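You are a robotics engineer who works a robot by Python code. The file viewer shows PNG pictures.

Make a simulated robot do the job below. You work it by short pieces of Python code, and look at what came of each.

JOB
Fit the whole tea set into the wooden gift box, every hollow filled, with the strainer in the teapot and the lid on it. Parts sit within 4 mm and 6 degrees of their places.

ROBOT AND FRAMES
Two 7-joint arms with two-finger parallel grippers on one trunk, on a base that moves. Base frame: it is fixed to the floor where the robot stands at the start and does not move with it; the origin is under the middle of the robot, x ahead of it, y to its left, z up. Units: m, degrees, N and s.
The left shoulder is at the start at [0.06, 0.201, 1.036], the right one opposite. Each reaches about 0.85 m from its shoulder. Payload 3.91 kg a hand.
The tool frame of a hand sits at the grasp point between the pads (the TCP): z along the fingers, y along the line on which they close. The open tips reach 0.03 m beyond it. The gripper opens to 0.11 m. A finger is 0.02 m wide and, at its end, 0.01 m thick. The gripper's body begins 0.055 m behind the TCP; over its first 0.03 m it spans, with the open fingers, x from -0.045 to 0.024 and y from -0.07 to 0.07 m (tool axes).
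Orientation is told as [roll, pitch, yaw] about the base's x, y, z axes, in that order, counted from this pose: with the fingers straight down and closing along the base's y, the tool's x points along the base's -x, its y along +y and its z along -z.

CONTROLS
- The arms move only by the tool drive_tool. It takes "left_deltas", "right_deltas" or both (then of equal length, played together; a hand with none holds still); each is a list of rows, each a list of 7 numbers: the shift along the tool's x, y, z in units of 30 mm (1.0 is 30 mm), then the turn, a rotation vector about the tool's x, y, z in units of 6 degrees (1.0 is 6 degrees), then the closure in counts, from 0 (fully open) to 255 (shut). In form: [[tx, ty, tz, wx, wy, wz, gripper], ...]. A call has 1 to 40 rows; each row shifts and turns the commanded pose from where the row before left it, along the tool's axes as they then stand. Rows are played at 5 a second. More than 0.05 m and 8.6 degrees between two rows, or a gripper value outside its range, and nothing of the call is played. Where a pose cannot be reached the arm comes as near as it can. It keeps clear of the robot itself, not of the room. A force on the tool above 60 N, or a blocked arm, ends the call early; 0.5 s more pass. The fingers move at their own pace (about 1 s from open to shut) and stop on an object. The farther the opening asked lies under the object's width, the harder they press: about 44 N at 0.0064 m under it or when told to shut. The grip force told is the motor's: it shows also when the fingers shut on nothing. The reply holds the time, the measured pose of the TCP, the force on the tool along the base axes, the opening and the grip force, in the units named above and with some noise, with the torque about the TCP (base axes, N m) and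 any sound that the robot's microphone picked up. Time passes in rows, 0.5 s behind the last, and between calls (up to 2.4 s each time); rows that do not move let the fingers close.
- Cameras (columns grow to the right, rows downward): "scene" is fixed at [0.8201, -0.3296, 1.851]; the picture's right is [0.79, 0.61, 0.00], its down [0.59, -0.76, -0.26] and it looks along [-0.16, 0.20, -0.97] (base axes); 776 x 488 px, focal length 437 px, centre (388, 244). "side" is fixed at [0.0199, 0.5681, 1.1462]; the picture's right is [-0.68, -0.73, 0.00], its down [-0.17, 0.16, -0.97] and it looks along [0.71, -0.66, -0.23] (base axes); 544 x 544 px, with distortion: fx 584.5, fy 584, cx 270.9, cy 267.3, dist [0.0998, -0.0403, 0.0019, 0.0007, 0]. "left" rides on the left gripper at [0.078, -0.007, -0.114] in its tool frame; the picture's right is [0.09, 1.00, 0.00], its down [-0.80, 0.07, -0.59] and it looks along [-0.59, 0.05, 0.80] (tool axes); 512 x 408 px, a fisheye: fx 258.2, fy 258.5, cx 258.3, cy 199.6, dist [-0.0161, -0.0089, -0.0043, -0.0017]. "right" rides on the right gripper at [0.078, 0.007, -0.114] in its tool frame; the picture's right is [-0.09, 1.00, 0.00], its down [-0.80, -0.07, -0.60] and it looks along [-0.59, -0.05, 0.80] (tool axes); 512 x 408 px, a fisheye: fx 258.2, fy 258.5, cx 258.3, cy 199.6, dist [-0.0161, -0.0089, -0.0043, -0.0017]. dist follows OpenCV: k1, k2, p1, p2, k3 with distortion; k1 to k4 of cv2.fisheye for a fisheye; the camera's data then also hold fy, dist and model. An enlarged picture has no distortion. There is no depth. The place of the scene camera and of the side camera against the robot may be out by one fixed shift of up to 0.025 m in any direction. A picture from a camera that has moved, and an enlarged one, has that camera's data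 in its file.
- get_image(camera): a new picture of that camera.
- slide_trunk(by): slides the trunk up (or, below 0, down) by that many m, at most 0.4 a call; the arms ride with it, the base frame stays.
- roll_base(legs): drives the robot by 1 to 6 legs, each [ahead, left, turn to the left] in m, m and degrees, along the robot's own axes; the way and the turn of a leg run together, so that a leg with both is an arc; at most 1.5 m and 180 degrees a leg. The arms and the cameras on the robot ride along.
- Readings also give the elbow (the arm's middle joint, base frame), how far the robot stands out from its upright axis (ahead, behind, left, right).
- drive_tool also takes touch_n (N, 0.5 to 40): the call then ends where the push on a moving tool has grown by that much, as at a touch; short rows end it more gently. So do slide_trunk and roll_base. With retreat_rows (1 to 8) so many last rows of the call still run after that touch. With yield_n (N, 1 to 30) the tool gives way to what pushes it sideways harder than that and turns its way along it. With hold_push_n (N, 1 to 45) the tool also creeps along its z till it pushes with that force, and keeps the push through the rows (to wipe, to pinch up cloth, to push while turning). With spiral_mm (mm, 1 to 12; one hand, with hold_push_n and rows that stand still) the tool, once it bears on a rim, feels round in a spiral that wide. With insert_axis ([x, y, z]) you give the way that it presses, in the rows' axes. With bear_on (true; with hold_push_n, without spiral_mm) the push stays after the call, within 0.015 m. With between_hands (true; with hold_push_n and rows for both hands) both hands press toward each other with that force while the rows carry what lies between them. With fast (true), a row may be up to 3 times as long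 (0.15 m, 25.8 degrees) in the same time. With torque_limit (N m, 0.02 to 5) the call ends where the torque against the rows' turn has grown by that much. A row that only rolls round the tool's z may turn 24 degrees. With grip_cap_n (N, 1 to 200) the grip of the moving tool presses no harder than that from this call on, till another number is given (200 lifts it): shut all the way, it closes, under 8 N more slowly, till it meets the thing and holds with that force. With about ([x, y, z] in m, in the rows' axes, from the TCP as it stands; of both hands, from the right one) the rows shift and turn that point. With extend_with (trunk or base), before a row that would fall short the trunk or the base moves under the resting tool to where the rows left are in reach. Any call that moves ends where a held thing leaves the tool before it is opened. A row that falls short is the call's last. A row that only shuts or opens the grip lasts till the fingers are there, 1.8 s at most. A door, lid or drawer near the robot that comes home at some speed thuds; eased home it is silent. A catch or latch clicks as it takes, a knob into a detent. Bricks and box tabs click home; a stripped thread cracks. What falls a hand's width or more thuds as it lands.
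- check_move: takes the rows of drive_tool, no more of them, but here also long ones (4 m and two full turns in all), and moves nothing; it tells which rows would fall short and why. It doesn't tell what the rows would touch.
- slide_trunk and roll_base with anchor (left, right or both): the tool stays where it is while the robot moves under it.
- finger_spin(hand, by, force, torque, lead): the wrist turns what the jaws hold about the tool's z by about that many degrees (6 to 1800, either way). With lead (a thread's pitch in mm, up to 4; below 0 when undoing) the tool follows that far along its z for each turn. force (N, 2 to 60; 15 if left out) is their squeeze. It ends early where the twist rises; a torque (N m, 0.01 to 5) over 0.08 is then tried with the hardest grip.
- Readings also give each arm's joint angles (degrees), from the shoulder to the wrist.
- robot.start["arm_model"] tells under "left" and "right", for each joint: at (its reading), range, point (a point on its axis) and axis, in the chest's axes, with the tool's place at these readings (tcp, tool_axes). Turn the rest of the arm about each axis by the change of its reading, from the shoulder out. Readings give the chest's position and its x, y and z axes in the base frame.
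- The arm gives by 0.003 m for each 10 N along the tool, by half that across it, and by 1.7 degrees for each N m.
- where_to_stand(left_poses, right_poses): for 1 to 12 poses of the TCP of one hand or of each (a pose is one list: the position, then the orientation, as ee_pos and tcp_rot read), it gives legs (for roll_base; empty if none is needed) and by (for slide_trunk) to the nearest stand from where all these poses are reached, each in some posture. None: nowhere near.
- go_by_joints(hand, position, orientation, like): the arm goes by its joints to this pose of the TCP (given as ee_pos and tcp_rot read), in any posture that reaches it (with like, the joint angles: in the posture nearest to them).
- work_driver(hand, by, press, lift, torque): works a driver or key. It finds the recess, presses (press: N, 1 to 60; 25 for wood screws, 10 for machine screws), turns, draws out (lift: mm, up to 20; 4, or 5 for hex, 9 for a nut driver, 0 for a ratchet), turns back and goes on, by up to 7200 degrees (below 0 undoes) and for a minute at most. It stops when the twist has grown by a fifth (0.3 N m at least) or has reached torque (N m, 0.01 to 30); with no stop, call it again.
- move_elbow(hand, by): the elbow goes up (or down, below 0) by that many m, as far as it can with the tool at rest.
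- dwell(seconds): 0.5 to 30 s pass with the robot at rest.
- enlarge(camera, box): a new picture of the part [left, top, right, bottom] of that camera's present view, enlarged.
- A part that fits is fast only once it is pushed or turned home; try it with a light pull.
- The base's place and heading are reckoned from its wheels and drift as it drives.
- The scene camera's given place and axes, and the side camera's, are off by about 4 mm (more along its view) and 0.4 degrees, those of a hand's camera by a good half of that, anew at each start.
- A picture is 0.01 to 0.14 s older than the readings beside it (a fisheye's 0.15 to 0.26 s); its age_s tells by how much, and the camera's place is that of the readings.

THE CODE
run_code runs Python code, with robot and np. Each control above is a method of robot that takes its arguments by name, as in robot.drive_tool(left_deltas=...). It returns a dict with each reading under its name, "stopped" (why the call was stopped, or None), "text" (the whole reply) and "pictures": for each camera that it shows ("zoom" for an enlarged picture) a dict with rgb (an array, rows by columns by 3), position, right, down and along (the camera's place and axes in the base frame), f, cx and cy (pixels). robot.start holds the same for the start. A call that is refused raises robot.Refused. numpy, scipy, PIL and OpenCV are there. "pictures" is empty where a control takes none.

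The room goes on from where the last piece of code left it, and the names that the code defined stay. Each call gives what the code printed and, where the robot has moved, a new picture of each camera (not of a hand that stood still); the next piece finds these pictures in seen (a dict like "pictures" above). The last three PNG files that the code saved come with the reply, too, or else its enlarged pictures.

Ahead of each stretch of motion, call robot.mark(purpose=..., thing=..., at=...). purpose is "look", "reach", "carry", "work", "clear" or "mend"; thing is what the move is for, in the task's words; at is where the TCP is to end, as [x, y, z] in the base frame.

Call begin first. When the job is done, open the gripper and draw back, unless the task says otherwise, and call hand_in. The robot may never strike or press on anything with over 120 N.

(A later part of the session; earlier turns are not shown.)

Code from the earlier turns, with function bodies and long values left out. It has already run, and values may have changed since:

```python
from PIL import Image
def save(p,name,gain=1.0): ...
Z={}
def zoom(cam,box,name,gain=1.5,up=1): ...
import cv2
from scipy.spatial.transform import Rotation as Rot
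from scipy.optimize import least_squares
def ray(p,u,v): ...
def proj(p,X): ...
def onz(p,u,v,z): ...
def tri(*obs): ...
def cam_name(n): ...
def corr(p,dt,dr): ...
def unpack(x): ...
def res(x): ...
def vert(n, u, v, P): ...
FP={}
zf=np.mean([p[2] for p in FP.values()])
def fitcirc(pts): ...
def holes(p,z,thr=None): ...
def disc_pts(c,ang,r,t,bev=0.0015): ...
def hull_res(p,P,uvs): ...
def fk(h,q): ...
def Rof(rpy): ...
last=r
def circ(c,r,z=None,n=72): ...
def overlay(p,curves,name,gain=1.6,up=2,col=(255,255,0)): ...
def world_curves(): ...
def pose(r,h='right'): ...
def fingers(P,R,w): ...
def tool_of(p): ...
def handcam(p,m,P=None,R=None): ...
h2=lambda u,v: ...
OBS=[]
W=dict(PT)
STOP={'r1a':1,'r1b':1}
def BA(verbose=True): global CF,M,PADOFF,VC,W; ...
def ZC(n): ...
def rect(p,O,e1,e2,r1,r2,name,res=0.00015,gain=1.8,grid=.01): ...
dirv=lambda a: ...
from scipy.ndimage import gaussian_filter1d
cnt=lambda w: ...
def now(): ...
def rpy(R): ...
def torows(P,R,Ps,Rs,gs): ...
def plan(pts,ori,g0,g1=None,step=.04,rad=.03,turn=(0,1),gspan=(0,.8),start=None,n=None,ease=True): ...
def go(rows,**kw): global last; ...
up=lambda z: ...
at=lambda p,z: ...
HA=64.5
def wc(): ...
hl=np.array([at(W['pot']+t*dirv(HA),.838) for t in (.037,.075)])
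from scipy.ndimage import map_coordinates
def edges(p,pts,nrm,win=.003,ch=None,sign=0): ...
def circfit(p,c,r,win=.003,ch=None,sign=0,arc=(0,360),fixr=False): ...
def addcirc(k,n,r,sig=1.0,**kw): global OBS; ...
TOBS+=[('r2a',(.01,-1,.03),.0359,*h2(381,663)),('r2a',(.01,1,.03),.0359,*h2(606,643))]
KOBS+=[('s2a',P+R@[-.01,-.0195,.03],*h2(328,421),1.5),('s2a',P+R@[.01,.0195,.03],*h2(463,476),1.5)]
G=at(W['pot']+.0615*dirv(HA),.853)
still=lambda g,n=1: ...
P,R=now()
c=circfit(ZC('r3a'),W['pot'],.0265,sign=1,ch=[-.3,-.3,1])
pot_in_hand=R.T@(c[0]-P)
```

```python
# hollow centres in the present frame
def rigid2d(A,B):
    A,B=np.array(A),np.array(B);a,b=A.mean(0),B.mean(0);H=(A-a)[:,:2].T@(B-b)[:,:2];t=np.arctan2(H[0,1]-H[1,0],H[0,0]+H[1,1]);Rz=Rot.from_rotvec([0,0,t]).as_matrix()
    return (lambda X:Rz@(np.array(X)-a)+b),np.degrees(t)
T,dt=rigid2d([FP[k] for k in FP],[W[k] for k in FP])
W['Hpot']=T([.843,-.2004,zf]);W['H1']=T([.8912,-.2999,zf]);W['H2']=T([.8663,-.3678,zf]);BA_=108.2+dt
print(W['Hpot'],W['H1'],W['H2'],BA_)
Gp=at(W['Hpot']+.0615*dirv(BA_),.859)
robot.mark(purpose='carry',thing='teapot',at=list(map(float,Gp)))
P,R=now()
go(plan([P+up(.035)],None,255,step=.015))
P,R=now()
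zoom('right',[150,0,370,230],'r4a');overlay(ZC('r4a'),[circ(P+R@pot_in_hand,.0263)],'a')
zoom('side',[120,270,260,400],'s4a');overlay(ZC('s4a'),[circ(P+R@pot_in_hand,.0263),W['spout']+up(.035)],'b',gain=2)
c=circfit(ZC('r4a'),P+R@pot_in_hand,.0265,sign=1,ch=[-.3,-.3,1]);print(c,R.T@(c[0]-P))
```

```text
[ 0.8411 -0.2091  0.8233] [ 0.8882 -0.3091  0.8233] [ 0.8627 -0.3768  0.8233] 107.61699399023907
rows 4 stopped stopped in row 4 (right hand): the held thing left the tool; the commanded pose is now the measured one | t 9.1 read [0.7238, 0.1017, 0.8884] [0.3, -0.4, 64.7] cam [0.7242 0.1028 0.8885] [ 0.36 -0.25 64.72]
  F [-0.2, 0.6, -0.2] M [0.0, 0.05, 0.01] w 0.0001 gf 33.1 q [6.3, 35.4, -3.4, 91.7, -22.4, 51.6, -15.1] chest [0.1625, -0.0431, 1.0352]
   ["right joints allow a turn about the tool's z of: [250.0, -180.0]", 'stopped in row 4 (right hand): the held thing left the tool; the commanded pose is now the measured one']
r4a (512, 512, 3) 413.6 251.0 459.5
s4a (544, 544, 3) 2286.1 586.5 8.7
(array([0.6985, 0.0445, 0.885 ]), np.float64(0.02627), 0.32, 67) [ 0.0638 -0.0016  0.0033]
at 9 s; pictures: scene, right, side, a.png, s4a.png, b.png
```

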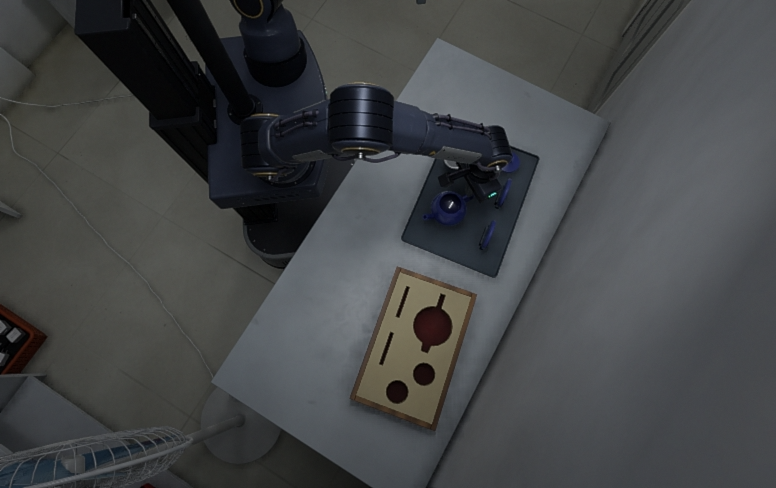

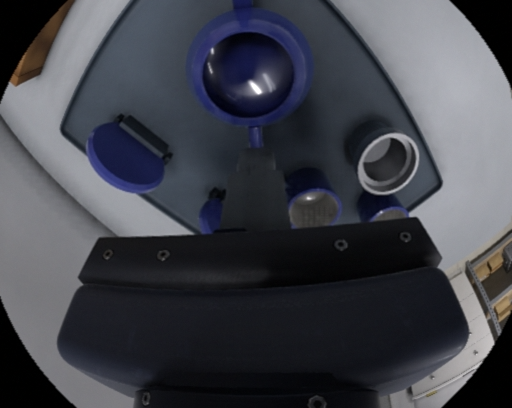

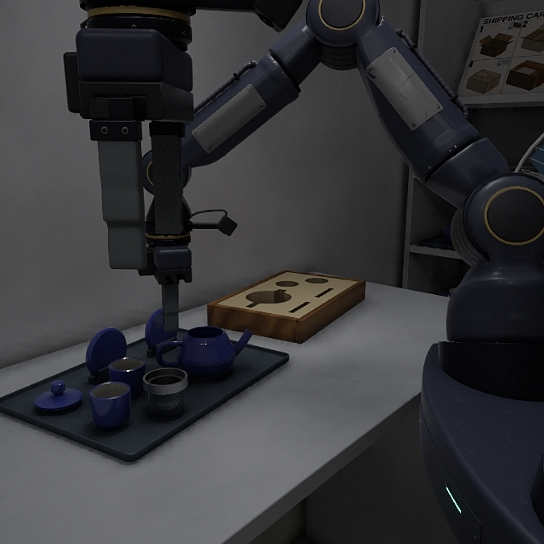

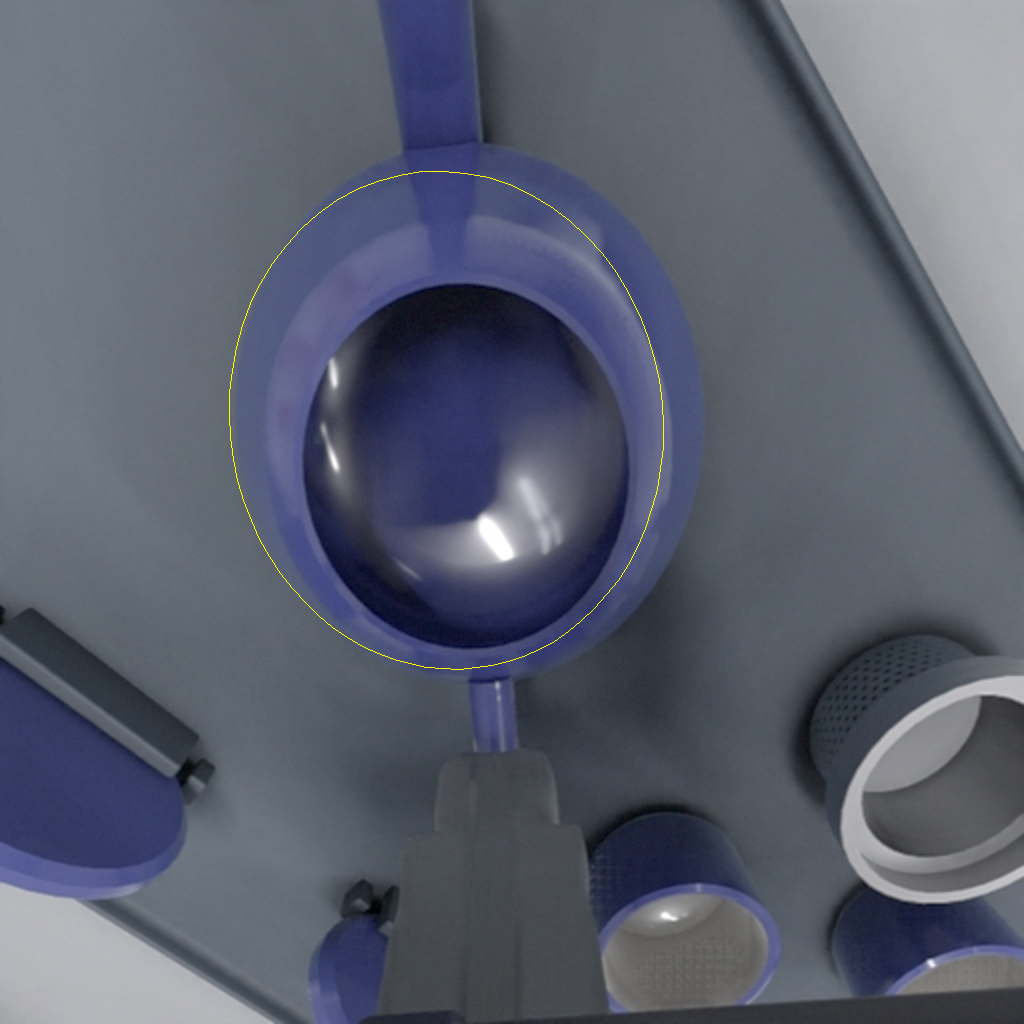

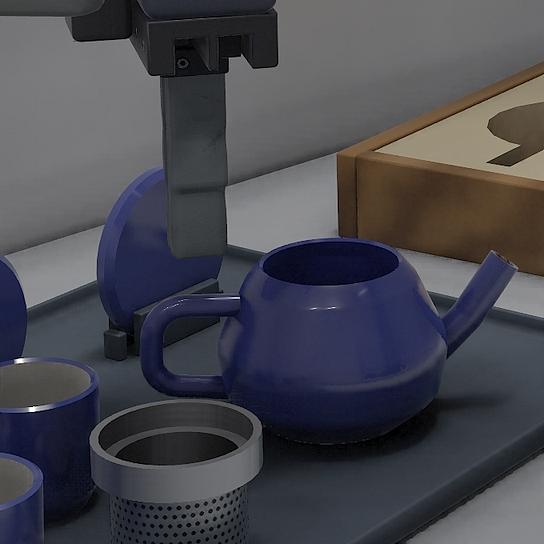

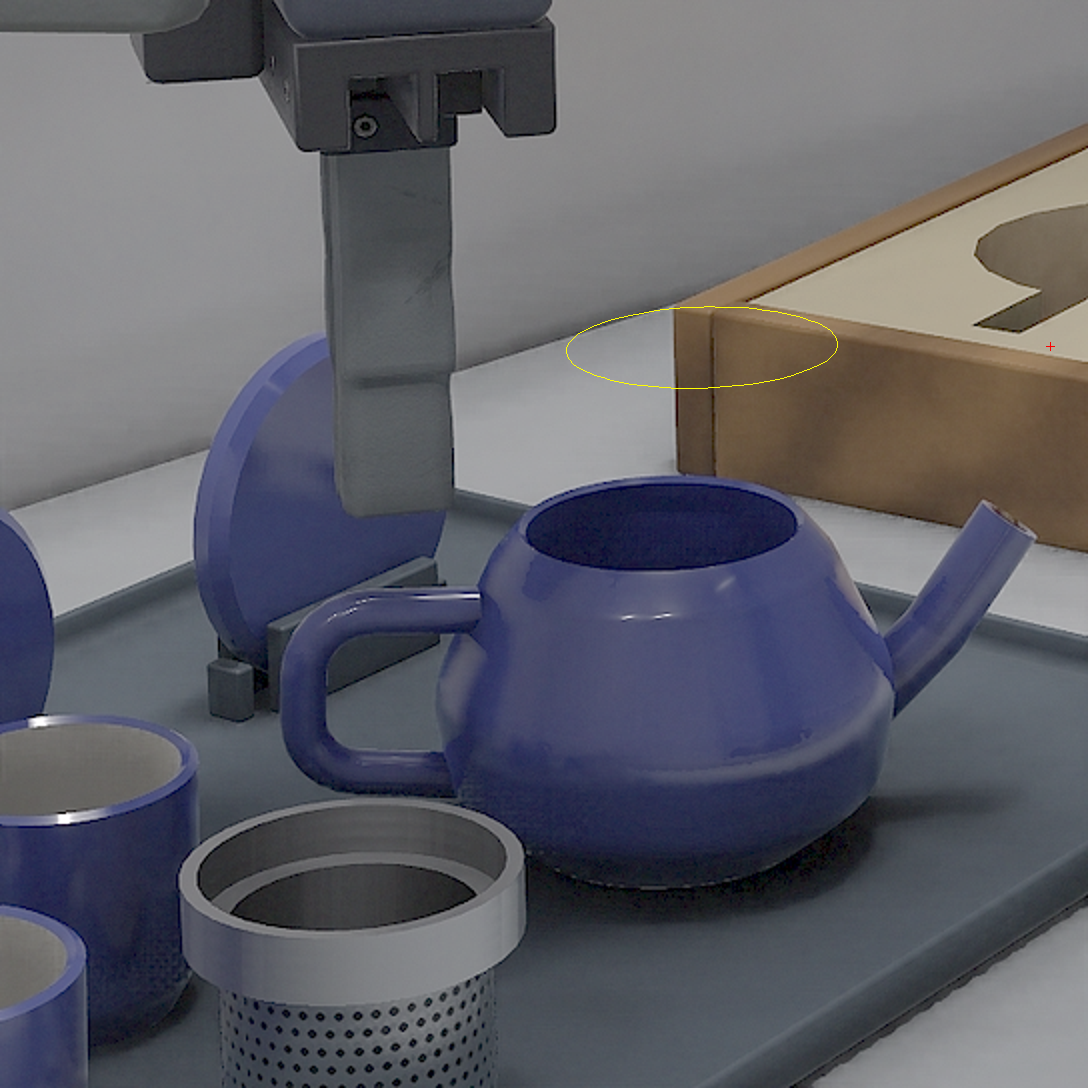

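```python
STOP['r3a']=3;STOP['r4a']=4
W['pot2']=W['pot']+.009*dirv(HA)
zoom('scene',[410,175,525,260],'t4a')
for n in('r4a','t4a','s4a'): addcirc('pot2',n,.0263,sign=1,ch=[-.3,-.3,1])
zoom('right',[335,105,435,225],'r4b');STOP['r4b']=4
addcirc('str','r4b',.029,sign=-1,win=.002)
BA(False);print(W['pot2'],W['str'],VC)
sp=tri((ZC('s4a'),504,261),(ZC('t4a'),*proj(ZC('t4a'),W['spout']+W['pot2']-W['pot'])[0]));print(sp)
rect(ZC('r4a'),at(W['pot2'],.836),dirv(HA),dirv(HA+90),(-.08,.08),(-.055,.055),'a')
prof=[(.030,.7865),(.0425,.7985),(.045,.8155),(.034,.8425),(.0263,.849)]
overlay(ZC('spot2'),[circ(W['pot'],r_,z_) for r_,z_ in prof],'b',gain=2)
rect(ZC('sb2'),at(W['pb'],0),dirv(BA_),[0,0,1],(-.03,.05),(.78,.84),'c',res=.0001,gain=2.5)
```

```text
t4a (488, 776, 3) 2510.0 -68.4 396.1
pot2 r4a [0.702  0.0553 0.8491] 0.02651 0.07 90
pot2 t4a [0.7015 0.055  0.8491] 0.02618 0.1 90
pot2 s4a [0.7018 0.0559 0.8491] 0.0252 0.35 90
r4b (512, 512, 3) 863.6 -259.5 408.9
str r4b [0.6381 0.1708 0.8326] 0.02914 0.04 90
cost 14.640152669410536 n 80 mount [-0.002   0.0004  0.0021] [-0.0842 -0.1042  0.0662] sd [0.0004 0.0003 0.0007] odo [0.0001 0.001 ] -0.6318344928874181 pad 0.0013631067076394414
worst [(('pot2', 's4a'), array([1.3, 0.2])), (('cupB', 'r1a'), array([-0.7,  1.2])), (('knob', 'r1a'), array([-0.9, -0.5])), (('cupA', 'r1a'), array([-0.6, -0.8]))]
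[0.7019 0.0553 0.8488] [0.6378 0.1705 0.8326] {1: array([ 0.0001, -0.0001, -0.0002,  0.0001,  0.0001, -0.0003]), 2: array([ 0.0004,  0.0006,  0.0002,  0.0003, -0.0001, -0.0004]), 4: array([-0.0002, -0.0001, -0.0001, -0.0001,  0.    ,  0.0004])}
(array([ 0.6712, -0.0081,  0.8425]), [np.float64(0.2), np.float64(0.2)])
at 9 s; pictures: a.png, b.png, c.png
```

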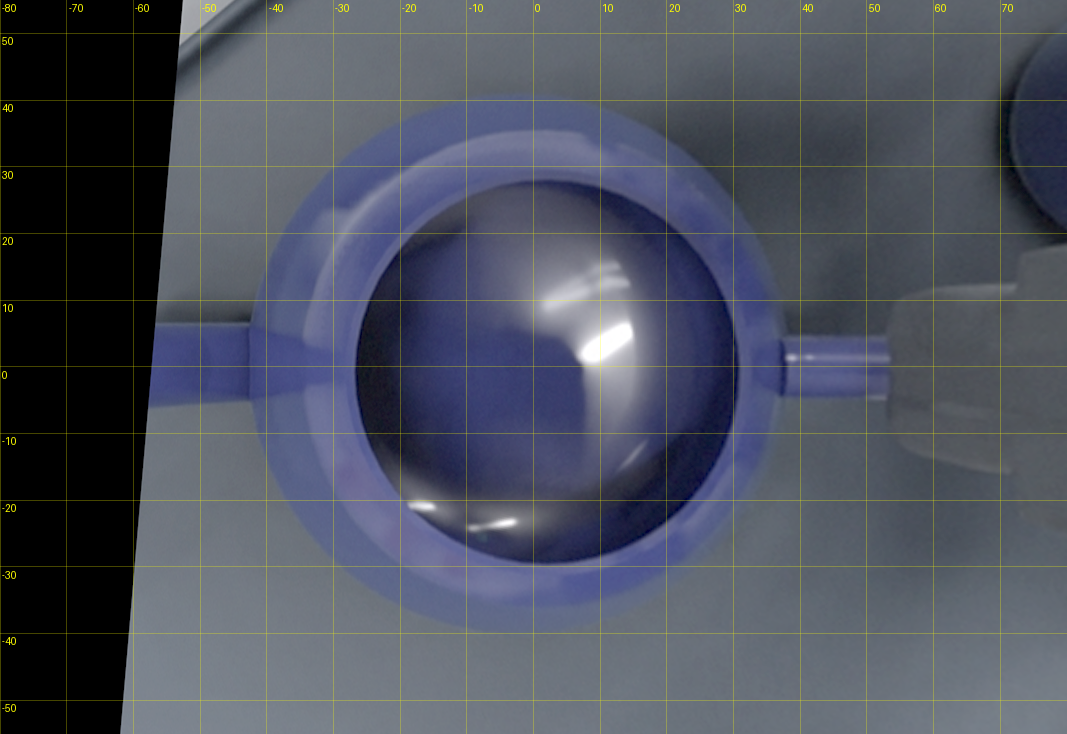

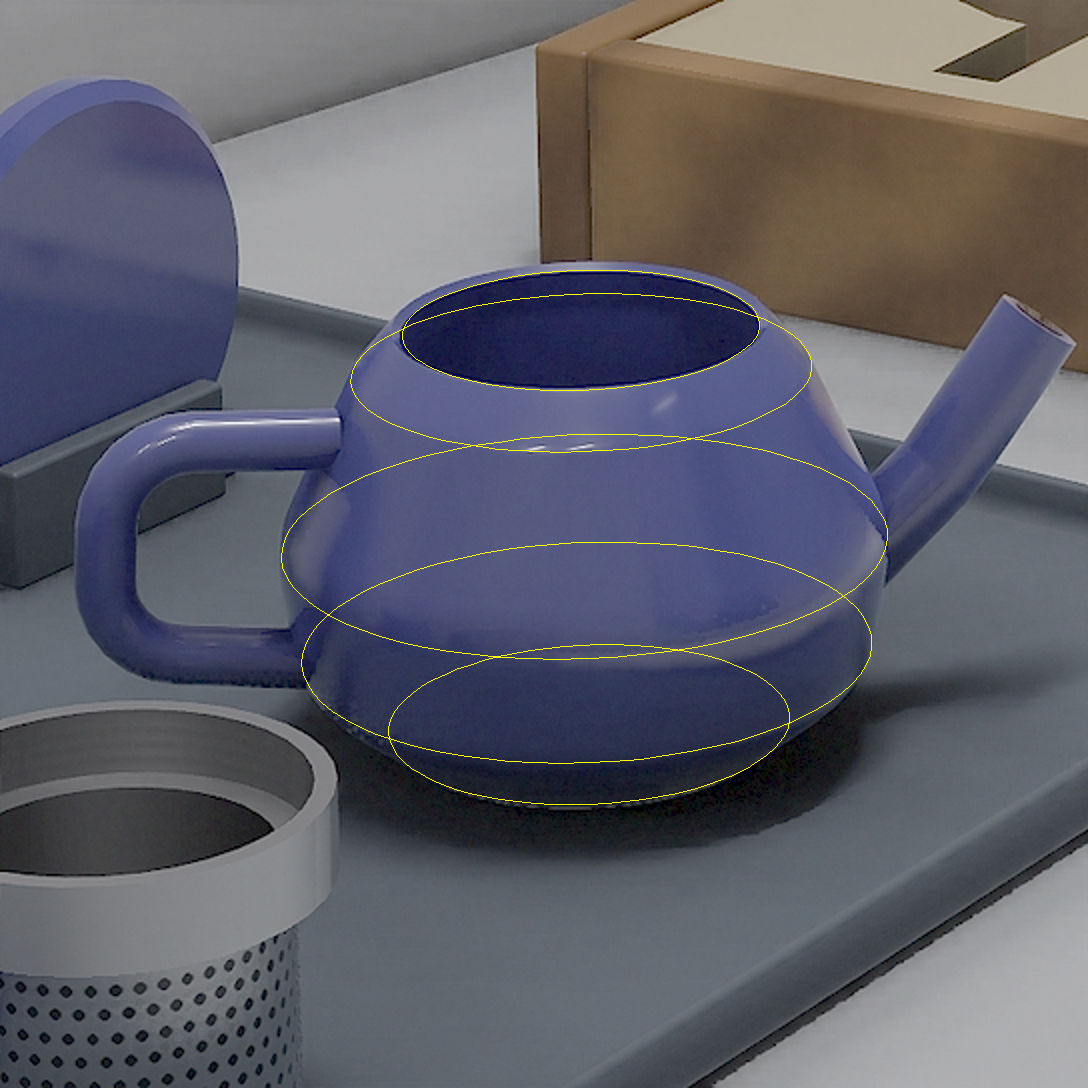

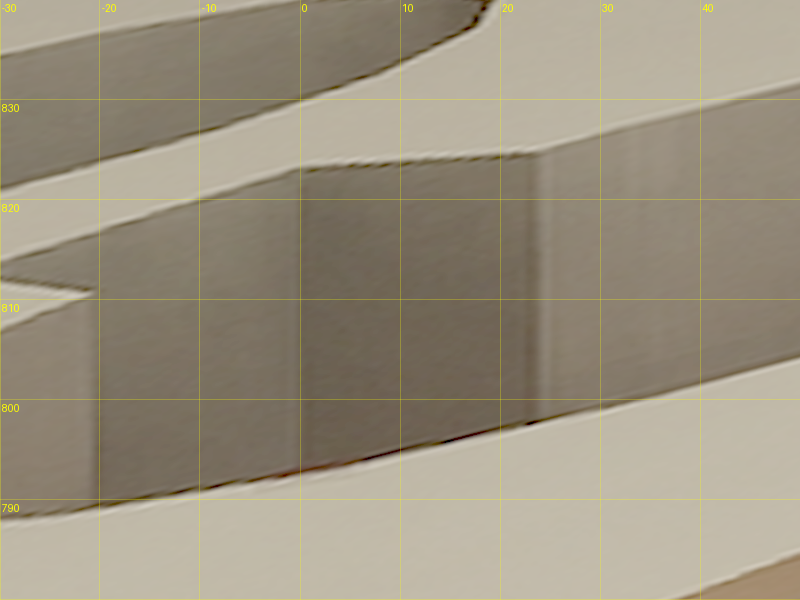

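```python
HA=64.2
G=at(W['pot2'],.8405)
robot.mark(purpose='mend',thing='teapot',at=list(map(float,G)))
P,R=now()
rows=plan([at((P+G)/2,.897),at(G,.895),at(G,.868)],HA,0,0,step=.012,rad=[.025,.014],turn=(0,.6))
go(rows)
P,R=now()
zoom('right',[130,60,390,260],'r5a');STOP['r5a']=5
overlay(ZC('r5a'),[circ(W['pot2'],.0263),circ(W['pot2'],.045,.8155)]+fingers(P,R,last['right_gripper_width']+2*PADOFF),'a')
zoom('side',[120,270,260,400],'s5a');overlay(ZC('s5a'),[circ(W['pot2'],.045,.8155)]+fingers(P,R,last['right_gripper_width']+2*PADOFF),'b',gain=2)
c=circfit(ZC('r5a'),W['pot2'],.0265,sign=1,ch=[-.3,-.3,1]);print(c,R.T@(c[0]-P))
```

```text
rows 10 stopped None | t 11.4 read [0.7024, 0.0546, 0.8688] [0.2, -0.1, 64.2] cam [0.7021 0.0556 0.8687] [ 0.27 -0.1  64.3 ]
  F [-0.7, -0.4, -0.2] M [0.0, 0.04, 0.02] w 0.1101 gf 0.0 q [9.0, 31.3, -5.3, 102.3, -24.0, 44.2, -15.7] chest [0.1625, -0.0432, 1.0352]
   ["right joints allow a turn about the tool's z of: [260.0, -180.0]"]
r5a (512, 512, 3) 404.8 251.6 340.2
s5a (544, 544, 3) 2286.1 586.5 8.7
(array([0.702 , 0.0544, 0.8488]), np.float64(0.02582), 0.19, 81) [ 0.0012 -0.0005  0.0199]
at 11 s; pictures: scene, right, side, a.png, s5a.png, b.png
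```

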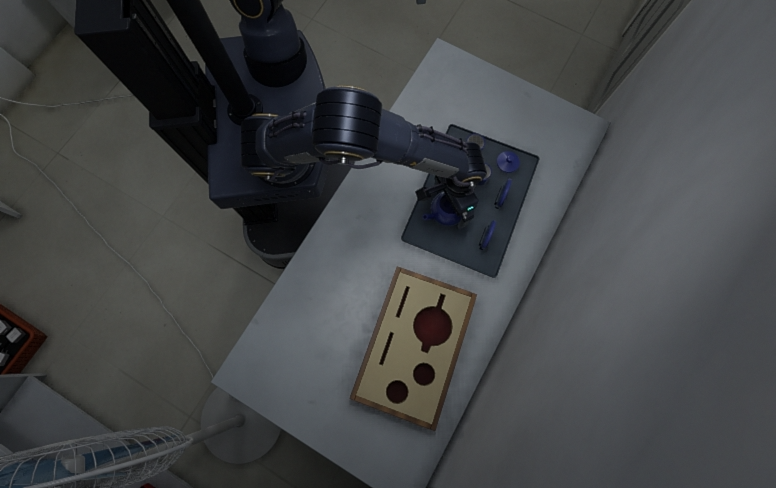

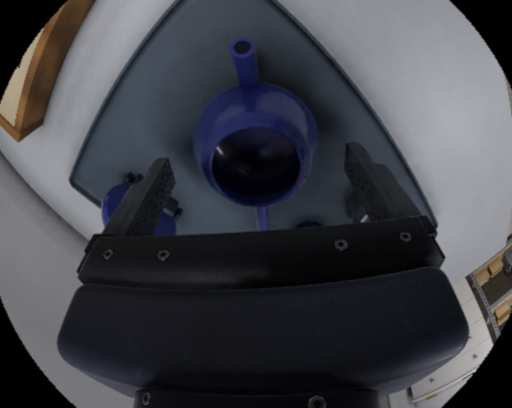

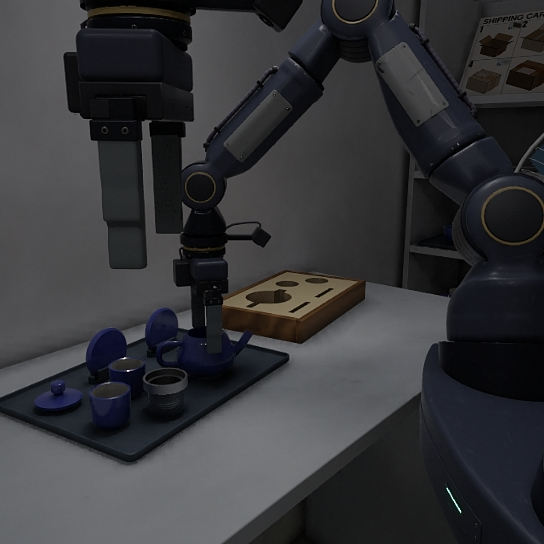

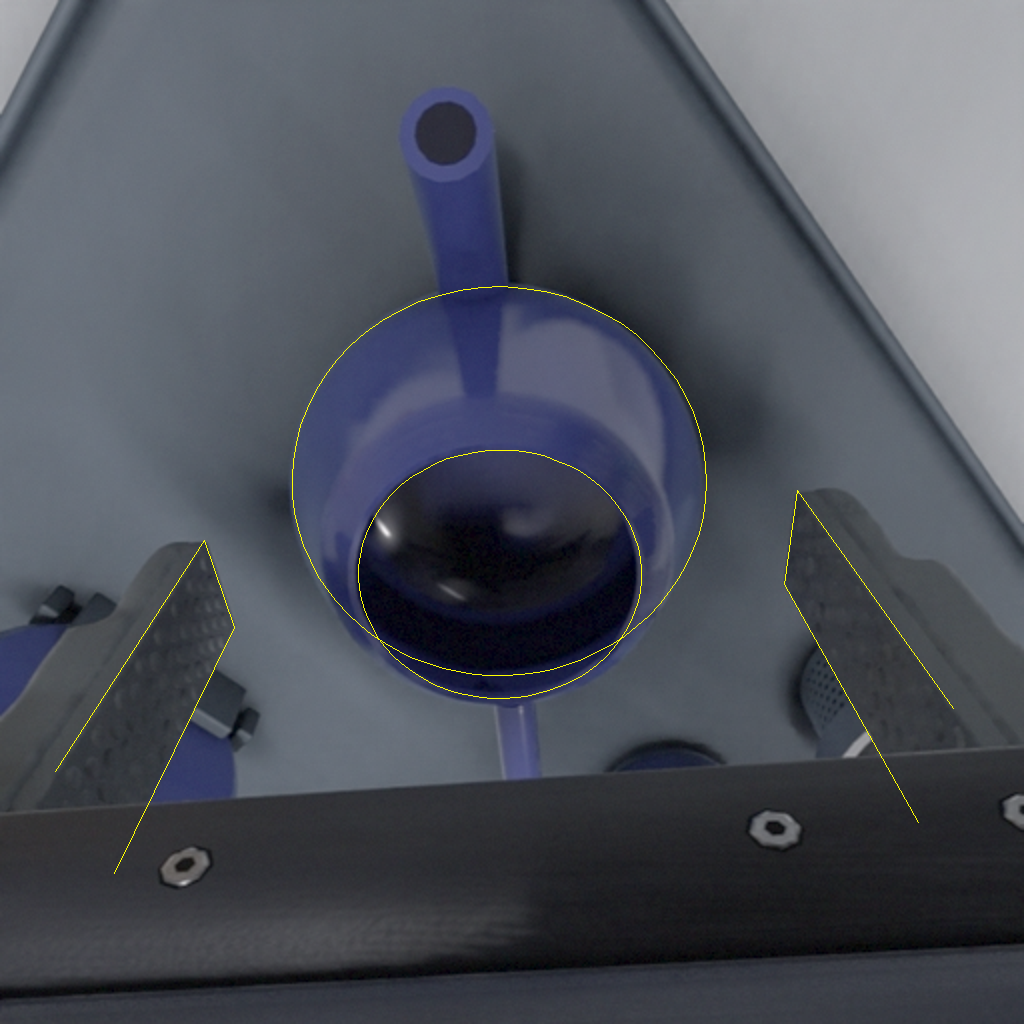

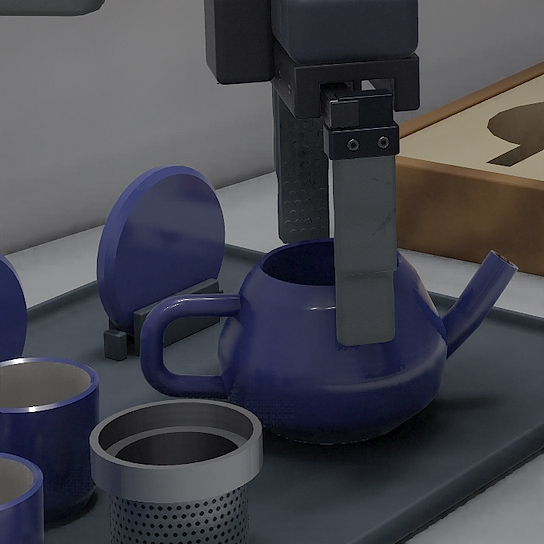

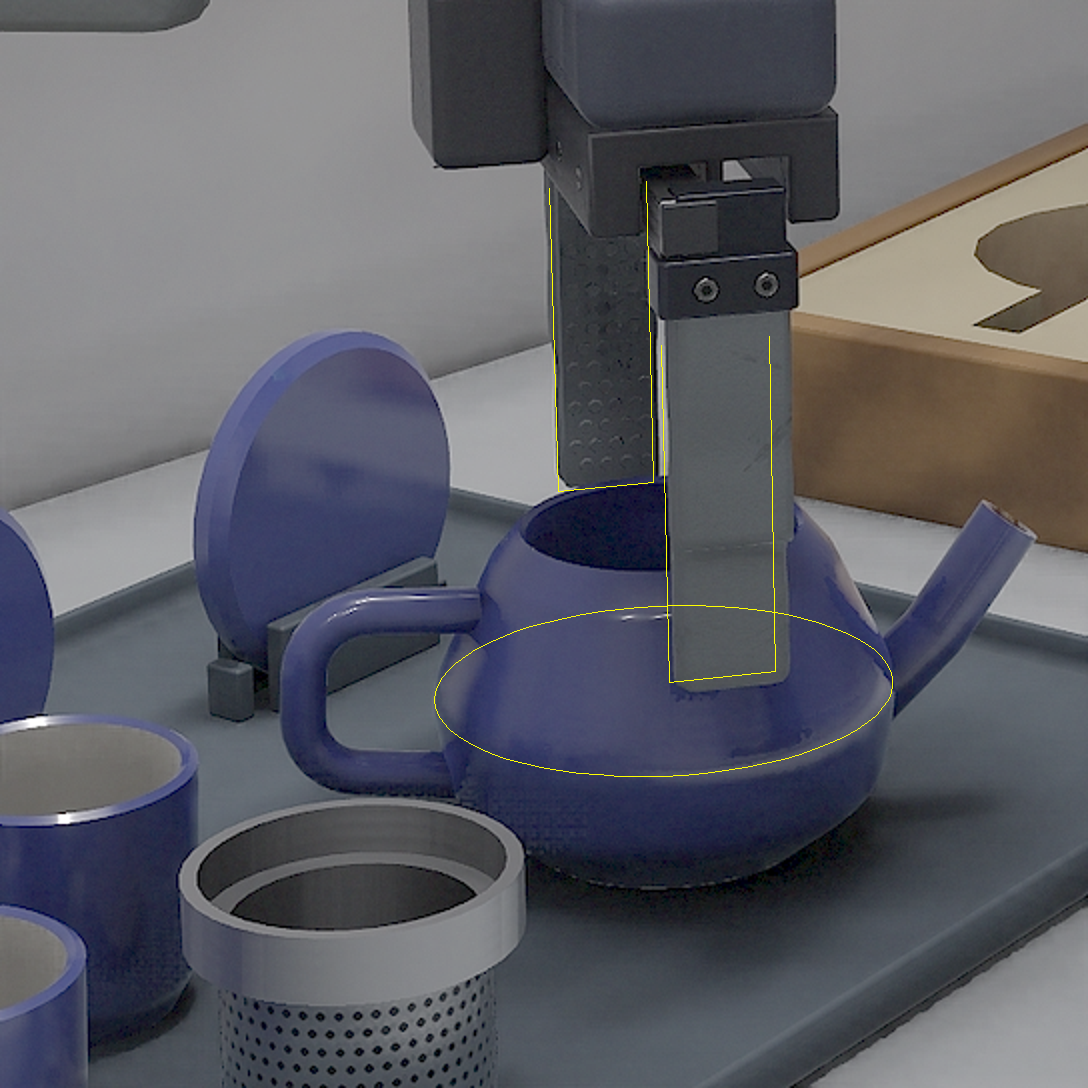

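```python
G=at(W['pot2']+[0,-.0003,0],.840)
robot.mark(purpose='mend',thing='teapot',at=list(map(float,G)))
go(plan([G],HA,0,0,step=.015)+still(255))
P,R=now()
zoom('right',[130,40,390,260],'r6a');STOP['r6a']=6
overlay(ZC('r6a'),[circ(W['pot2'],.0263),circ(W['pot2'],.045,.8155)]+fingers(P,R,last['right_gripper_width']+2*PADOFF),'a')
zoom('side',[120,270,260,400],'s6a');overlay(ZC('s6a'),[circ(W['pot2'],.045,.8155)]+fingers(P,R,last['right_gripper_width']+2*PADOFF),'b',gain=2)
c=circfit(ZC('r6a'),W['pot2'],.0265,sign=1,ch=[-.3,-.3,1]);print(c,R.T@(c[0]-P))
```

```text
rows 3 stopped None | t 13.4 read [0.7024, 0.0534, 0.8385] [-0.2, 0.2, 64.2] cam [0.7027 0.0537 0.8395] [-0.25  0.09 64.33]
  F [-1.8, -0.7, 0.4] M [-0.03, 0.01, 0.03] w 0.0877 gf 43.7 q [9.5, 34.9, -6.4, 102.8, -25.3, 39.9, -14.7] chest [0.1625, -0.0432, 1.0352]
   ["right joints allow a turn about the tool's z of: [260.0, -180.0]"]
r6a (512, 512, 3) 385.9 251.5 362.4
s6a (544, 544, 3) 2286.1 586.5 8.7
(array([0.7024, 0.0535, 0.8488]), np.float64(0.0256), 0.2, 65) [ 0.0002  0.0001 -0.0093]
at 13 s; pictures: scene, right, side, a.png, s6a.png, b.png
```

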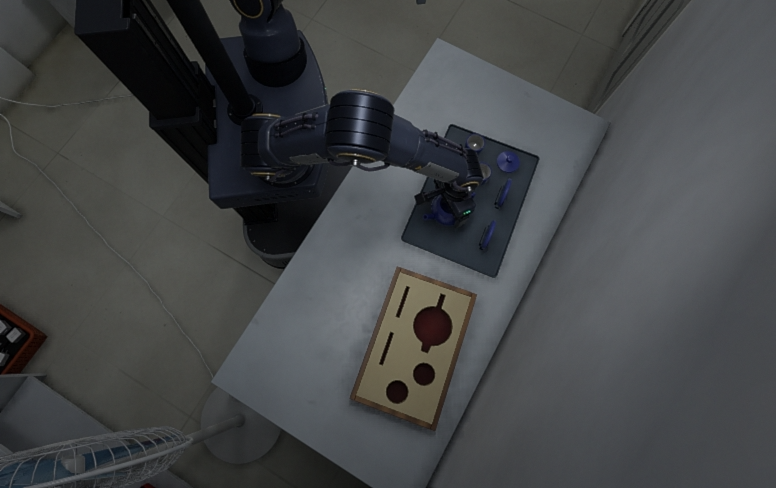

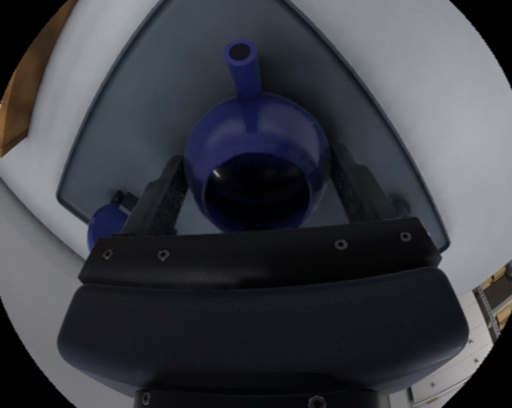

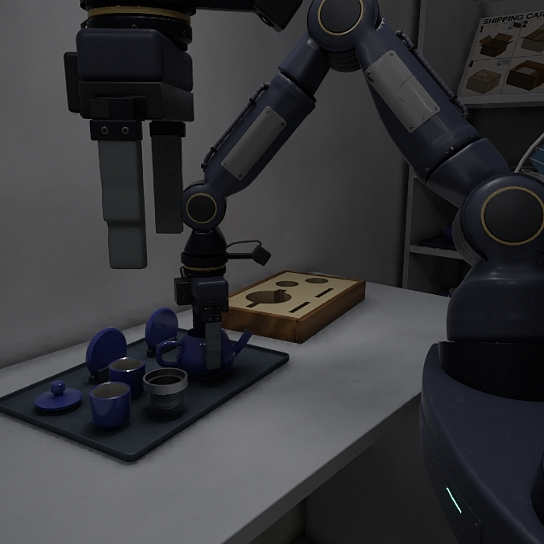

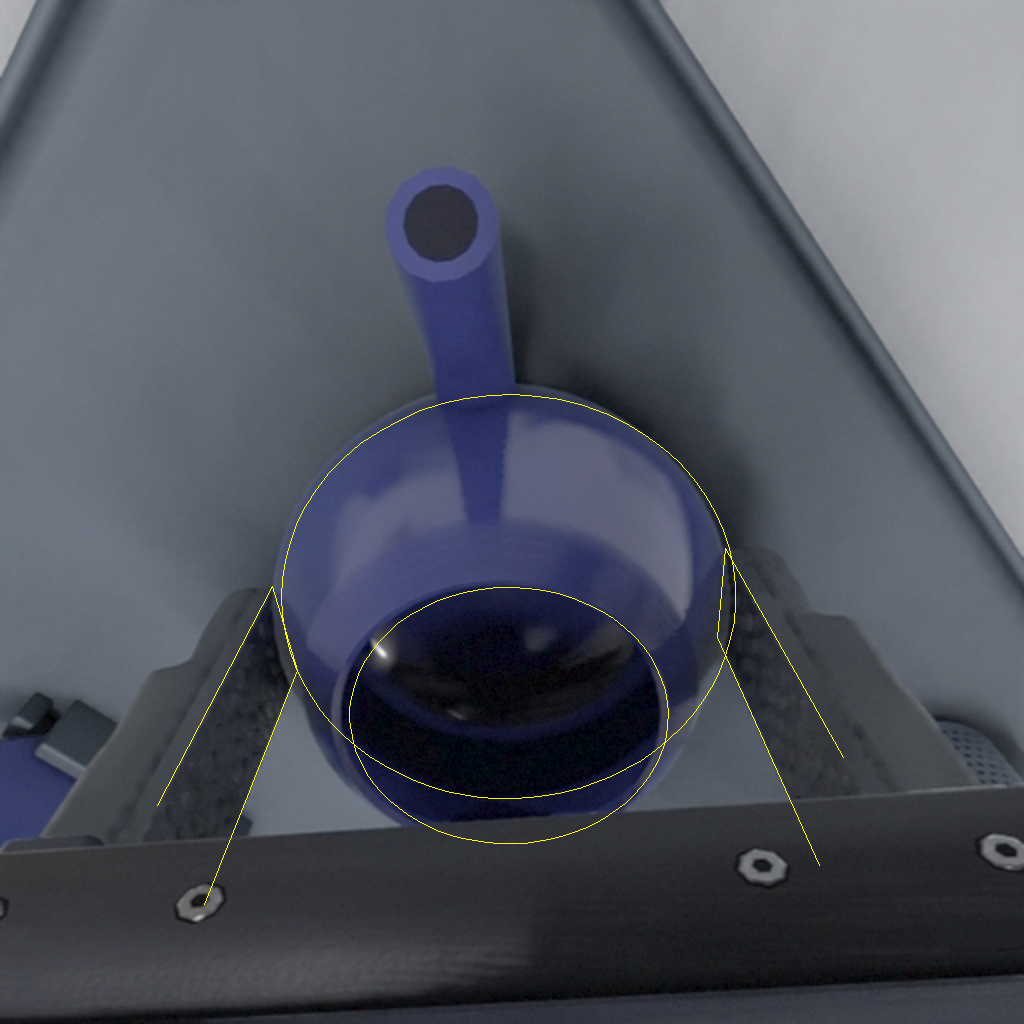

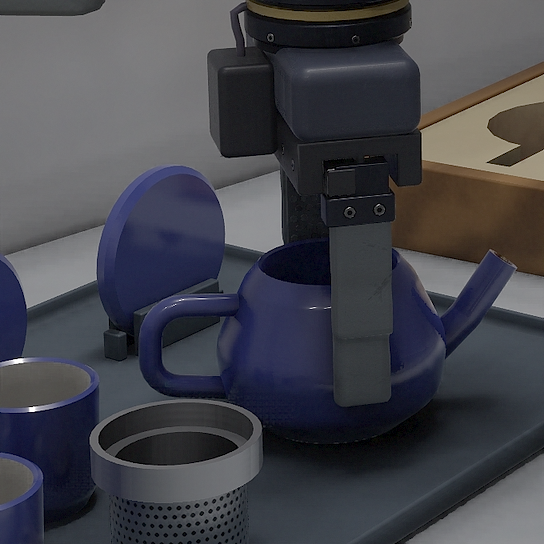

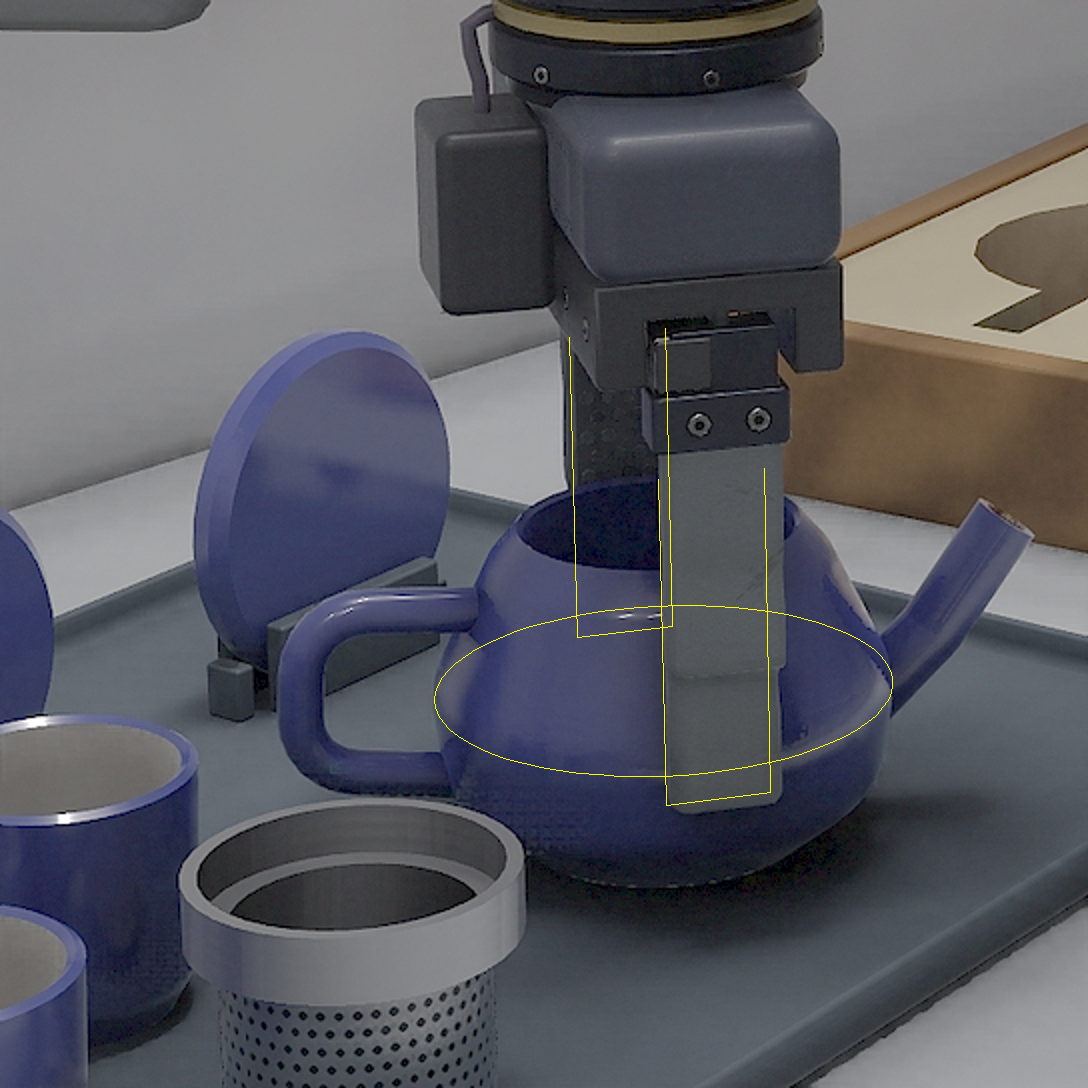

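```python
def meas():
    P,R=tool_of(robot.get_image(camera='right')['pictures']['right']);P2,R2=pose(last)
    return (P+P2)/2,Rot.from_matrix([R,R2]).mean().as_matrix()
EST=(np.array([.7024,.0541,.8393]),Rof([-.12,.08,64.2]))
def now(): return EST
def go(rows,K=None,**kw):
    global last,EST
    P,R=EST;P0=P
    for r_ in rows:
        P=P+R@np.array(r_[:3])*.03;R=R@Rot.from_rotvec(np.radians(6*np.array(r_[3:6]))).as_matrix()
    last=robot.drive_tool(right_deltas=rows,**kw);Pm,Rm=meas()
    if K is None: K=1 if (last['stopped'] or 'hold_push_n' in kw or 'yield_n' in kw) else (.6 if np.linalg.norm(P-P0)>.1 else .35)
    EST=(P+K*(Pm-P),Rot.from_rotvec(K*Rot.from_matrix(Rm@R.T).as_rotvec()).as_matrix()@R)
    print('rows',len(rows),'stopped',last['stopped'],'| t',last['time_s'],'aim',P,'meas',Pm,np.round(rpy(Rm),2),'read',last['right_ee_pos'])
    print('  F',last['right_contact_force'],'M',last['right_moment'],'w',last['right_gripper_width'],'gf',last['right_grip_force'],'q',last['right_joint angles'],'chest',last['chest position'])
    extra=[l for l in last['text'].split('\n') if not l.startswith(('left_','right_ee','right_tcp','right_contact','right_moment','right_grip','right_joint','right joints','right_elbow','time_s','trunk','robot x','stands','chest'))]
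    if extra: print('  ',extra)
    return last
Gp=at(W['Hpot'],.854)
robot.mark(purpose='carry',thing='teapot',at=list(map(float,Gp)))
P,R=now()
go(plan([P+up(.02)],None,255,step=.008))
P,R=now()
zoom('right',[130,40,390,260],'r7a');STOP['r7a']=7
def diff(a,b,name):
    g=lambda n:255*(Z[n]['rgb'].mean(2)/255)**.55
    Image.fromarray(np.dstack([g(a),g(b),g(b)]).astype(np.uint8)).resize((1024,1024),Image.BICUBIC).save(name+'.png')
zoom('side',[120,270,260,400],'s7a')
diff('r6a','r7a','a')
```

```text
rows 4 stopped None | t 14.7 aim [0.7024 0.0541 0.8593] meas [0.7012 0.0545 0.8587] [-0.19  0.06 64.21] read [0.7012, 0.0541, 0.8588]
  F [0.0, 0.8, -2.6] M [-0.01, -0.02, -0.04] w 0.0877 gf 43.9 q [8.8, 32.3, -5.9, 102.8, -24.7, 42.7, -15.0] chest [0.1626, -0.0432, 1.0352]
r7a (512, 512, 3) 385.9 251.5 362.4
s7a (544, 544, 3) 2286.1 586.5 8.7
at 15 s; pictures: scene, right, side, r7a.png, s7a.png, a.png
```

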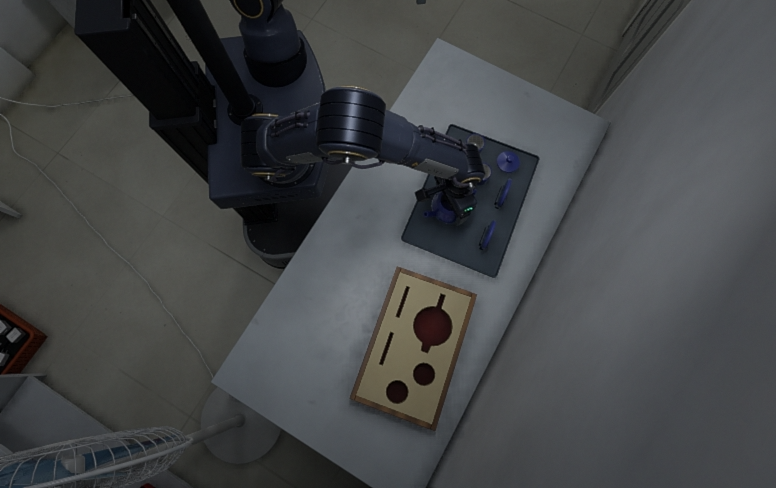

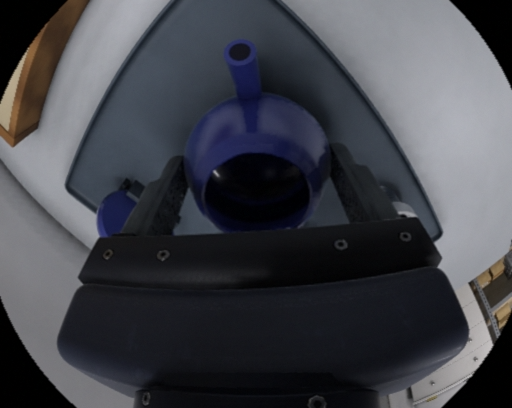

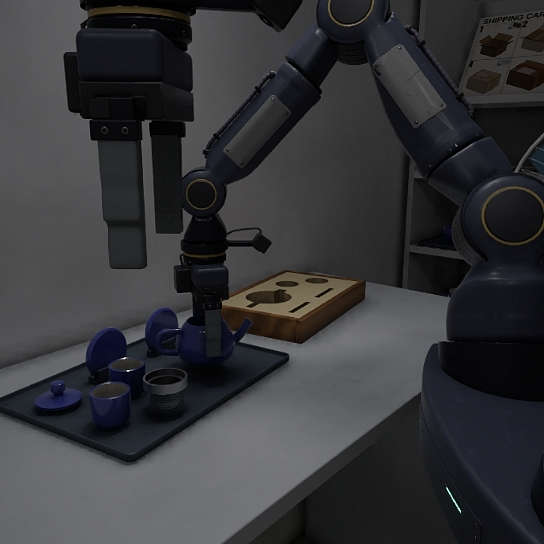

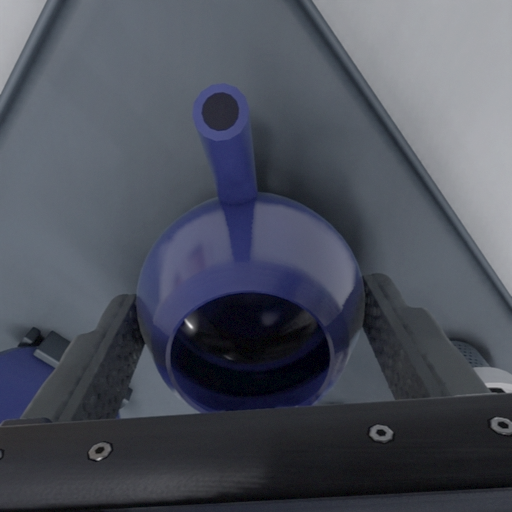

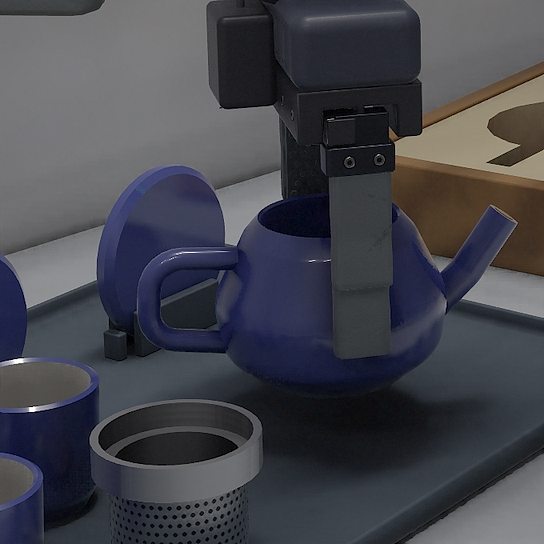

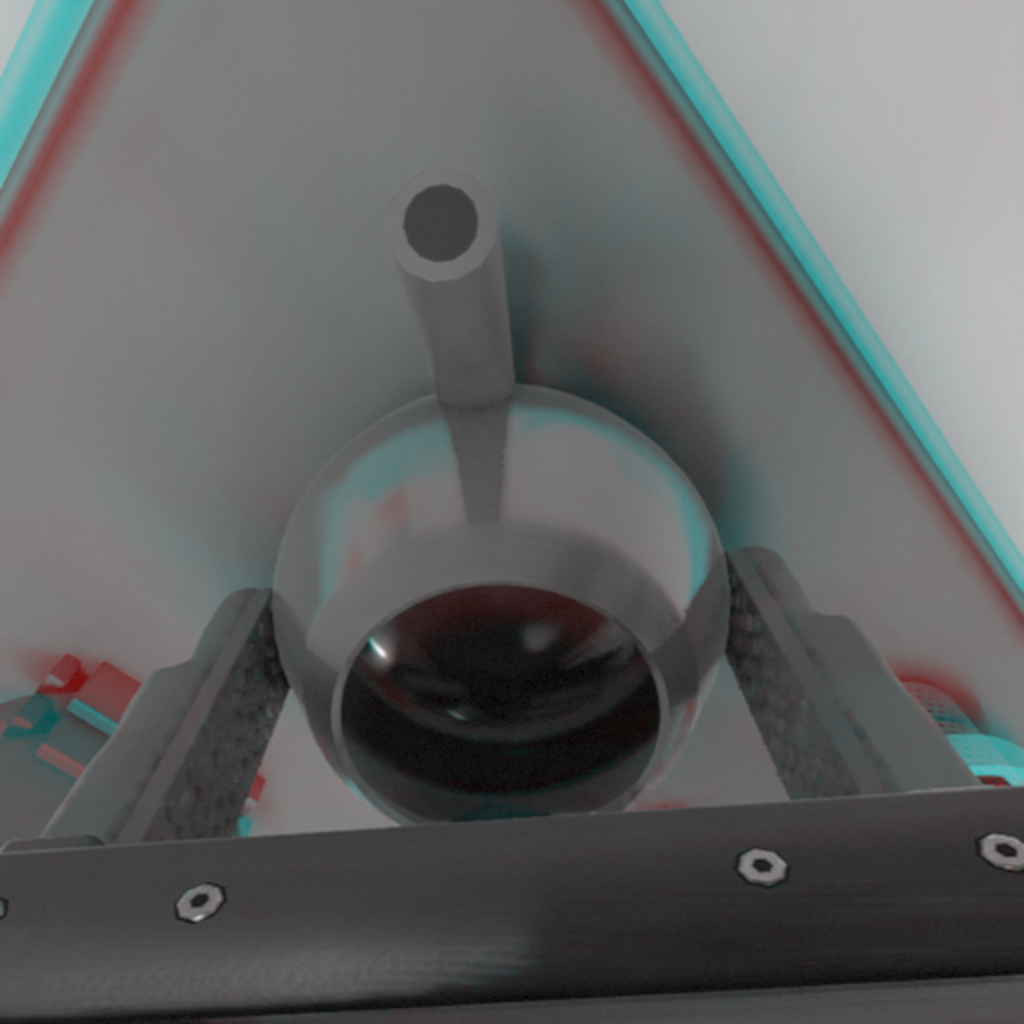

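```python
robot.mark(purpose='carry',thing='teapot',at=list(map(float,Gp)))
P,R=now()
go(plan([at(P,.935),at(Gp,.94),at(Gp,.912)],BA_,255,step=.03,rad=[.06,.04],turn=(.1,.9)))
P,R=now()
def bc(): return [circ(W['Hpot'],.0465),circ(W['H1'],.0258),circ(W['H2'],.0258)]+[np.array([W[a+k] for k in 'abdca']) for a in('s1','s2')]+[W[k] for k in('ha','hb','pa','pb','c1','c2','c3','c4')]
zoom('right',[130,40,390,260],'r8a');STOP['r8a']=8
zoom('right',[300,10,440,200],'r8b');STOP['r8b']=8
zoom('side',[205,205,345,335],'s8a')
overlay(ZC('r8a'),bc(),'a',gain=1.2);overlay(ZC('r8b'),bc(),'b',gain=1.2)
overlay(ZC('s8a'),bc()+fingers(P,R,last['right_gripper_width']+2*PADOFF)+[circ(P-up(.024),.045),circ(P-up(.053),.03)],'c',gain=2)
```

```text
rows 16 stopped None | t 18.1 aim [ 0.8411 -0.2091  0.912 ] meas [ 0.84   -0.2106  0.9131] [ -0.17   0.42 107.44] read [0.8403, -0.2102, 0.9139]
  F [-0.4, 0.1, -1.6] M [0.02, -0.01, -0.05] w 0.0877 gf 43.8 q [47.0, 27.5, -1.9, 78.7, -14.7, 58.9, -105.2] chest [0.1635, -0.0439, 1.0353]
r8a (512, 512, 3) 385.9 251.5 362.4
r8b (512, 512, 3) 400.5 -22.0 511.0
s8a (544, 544, 3) 2274.3 256.1 261.6
at 18 s; pictures: scene, right, side, a.png, b.png, c.png
```

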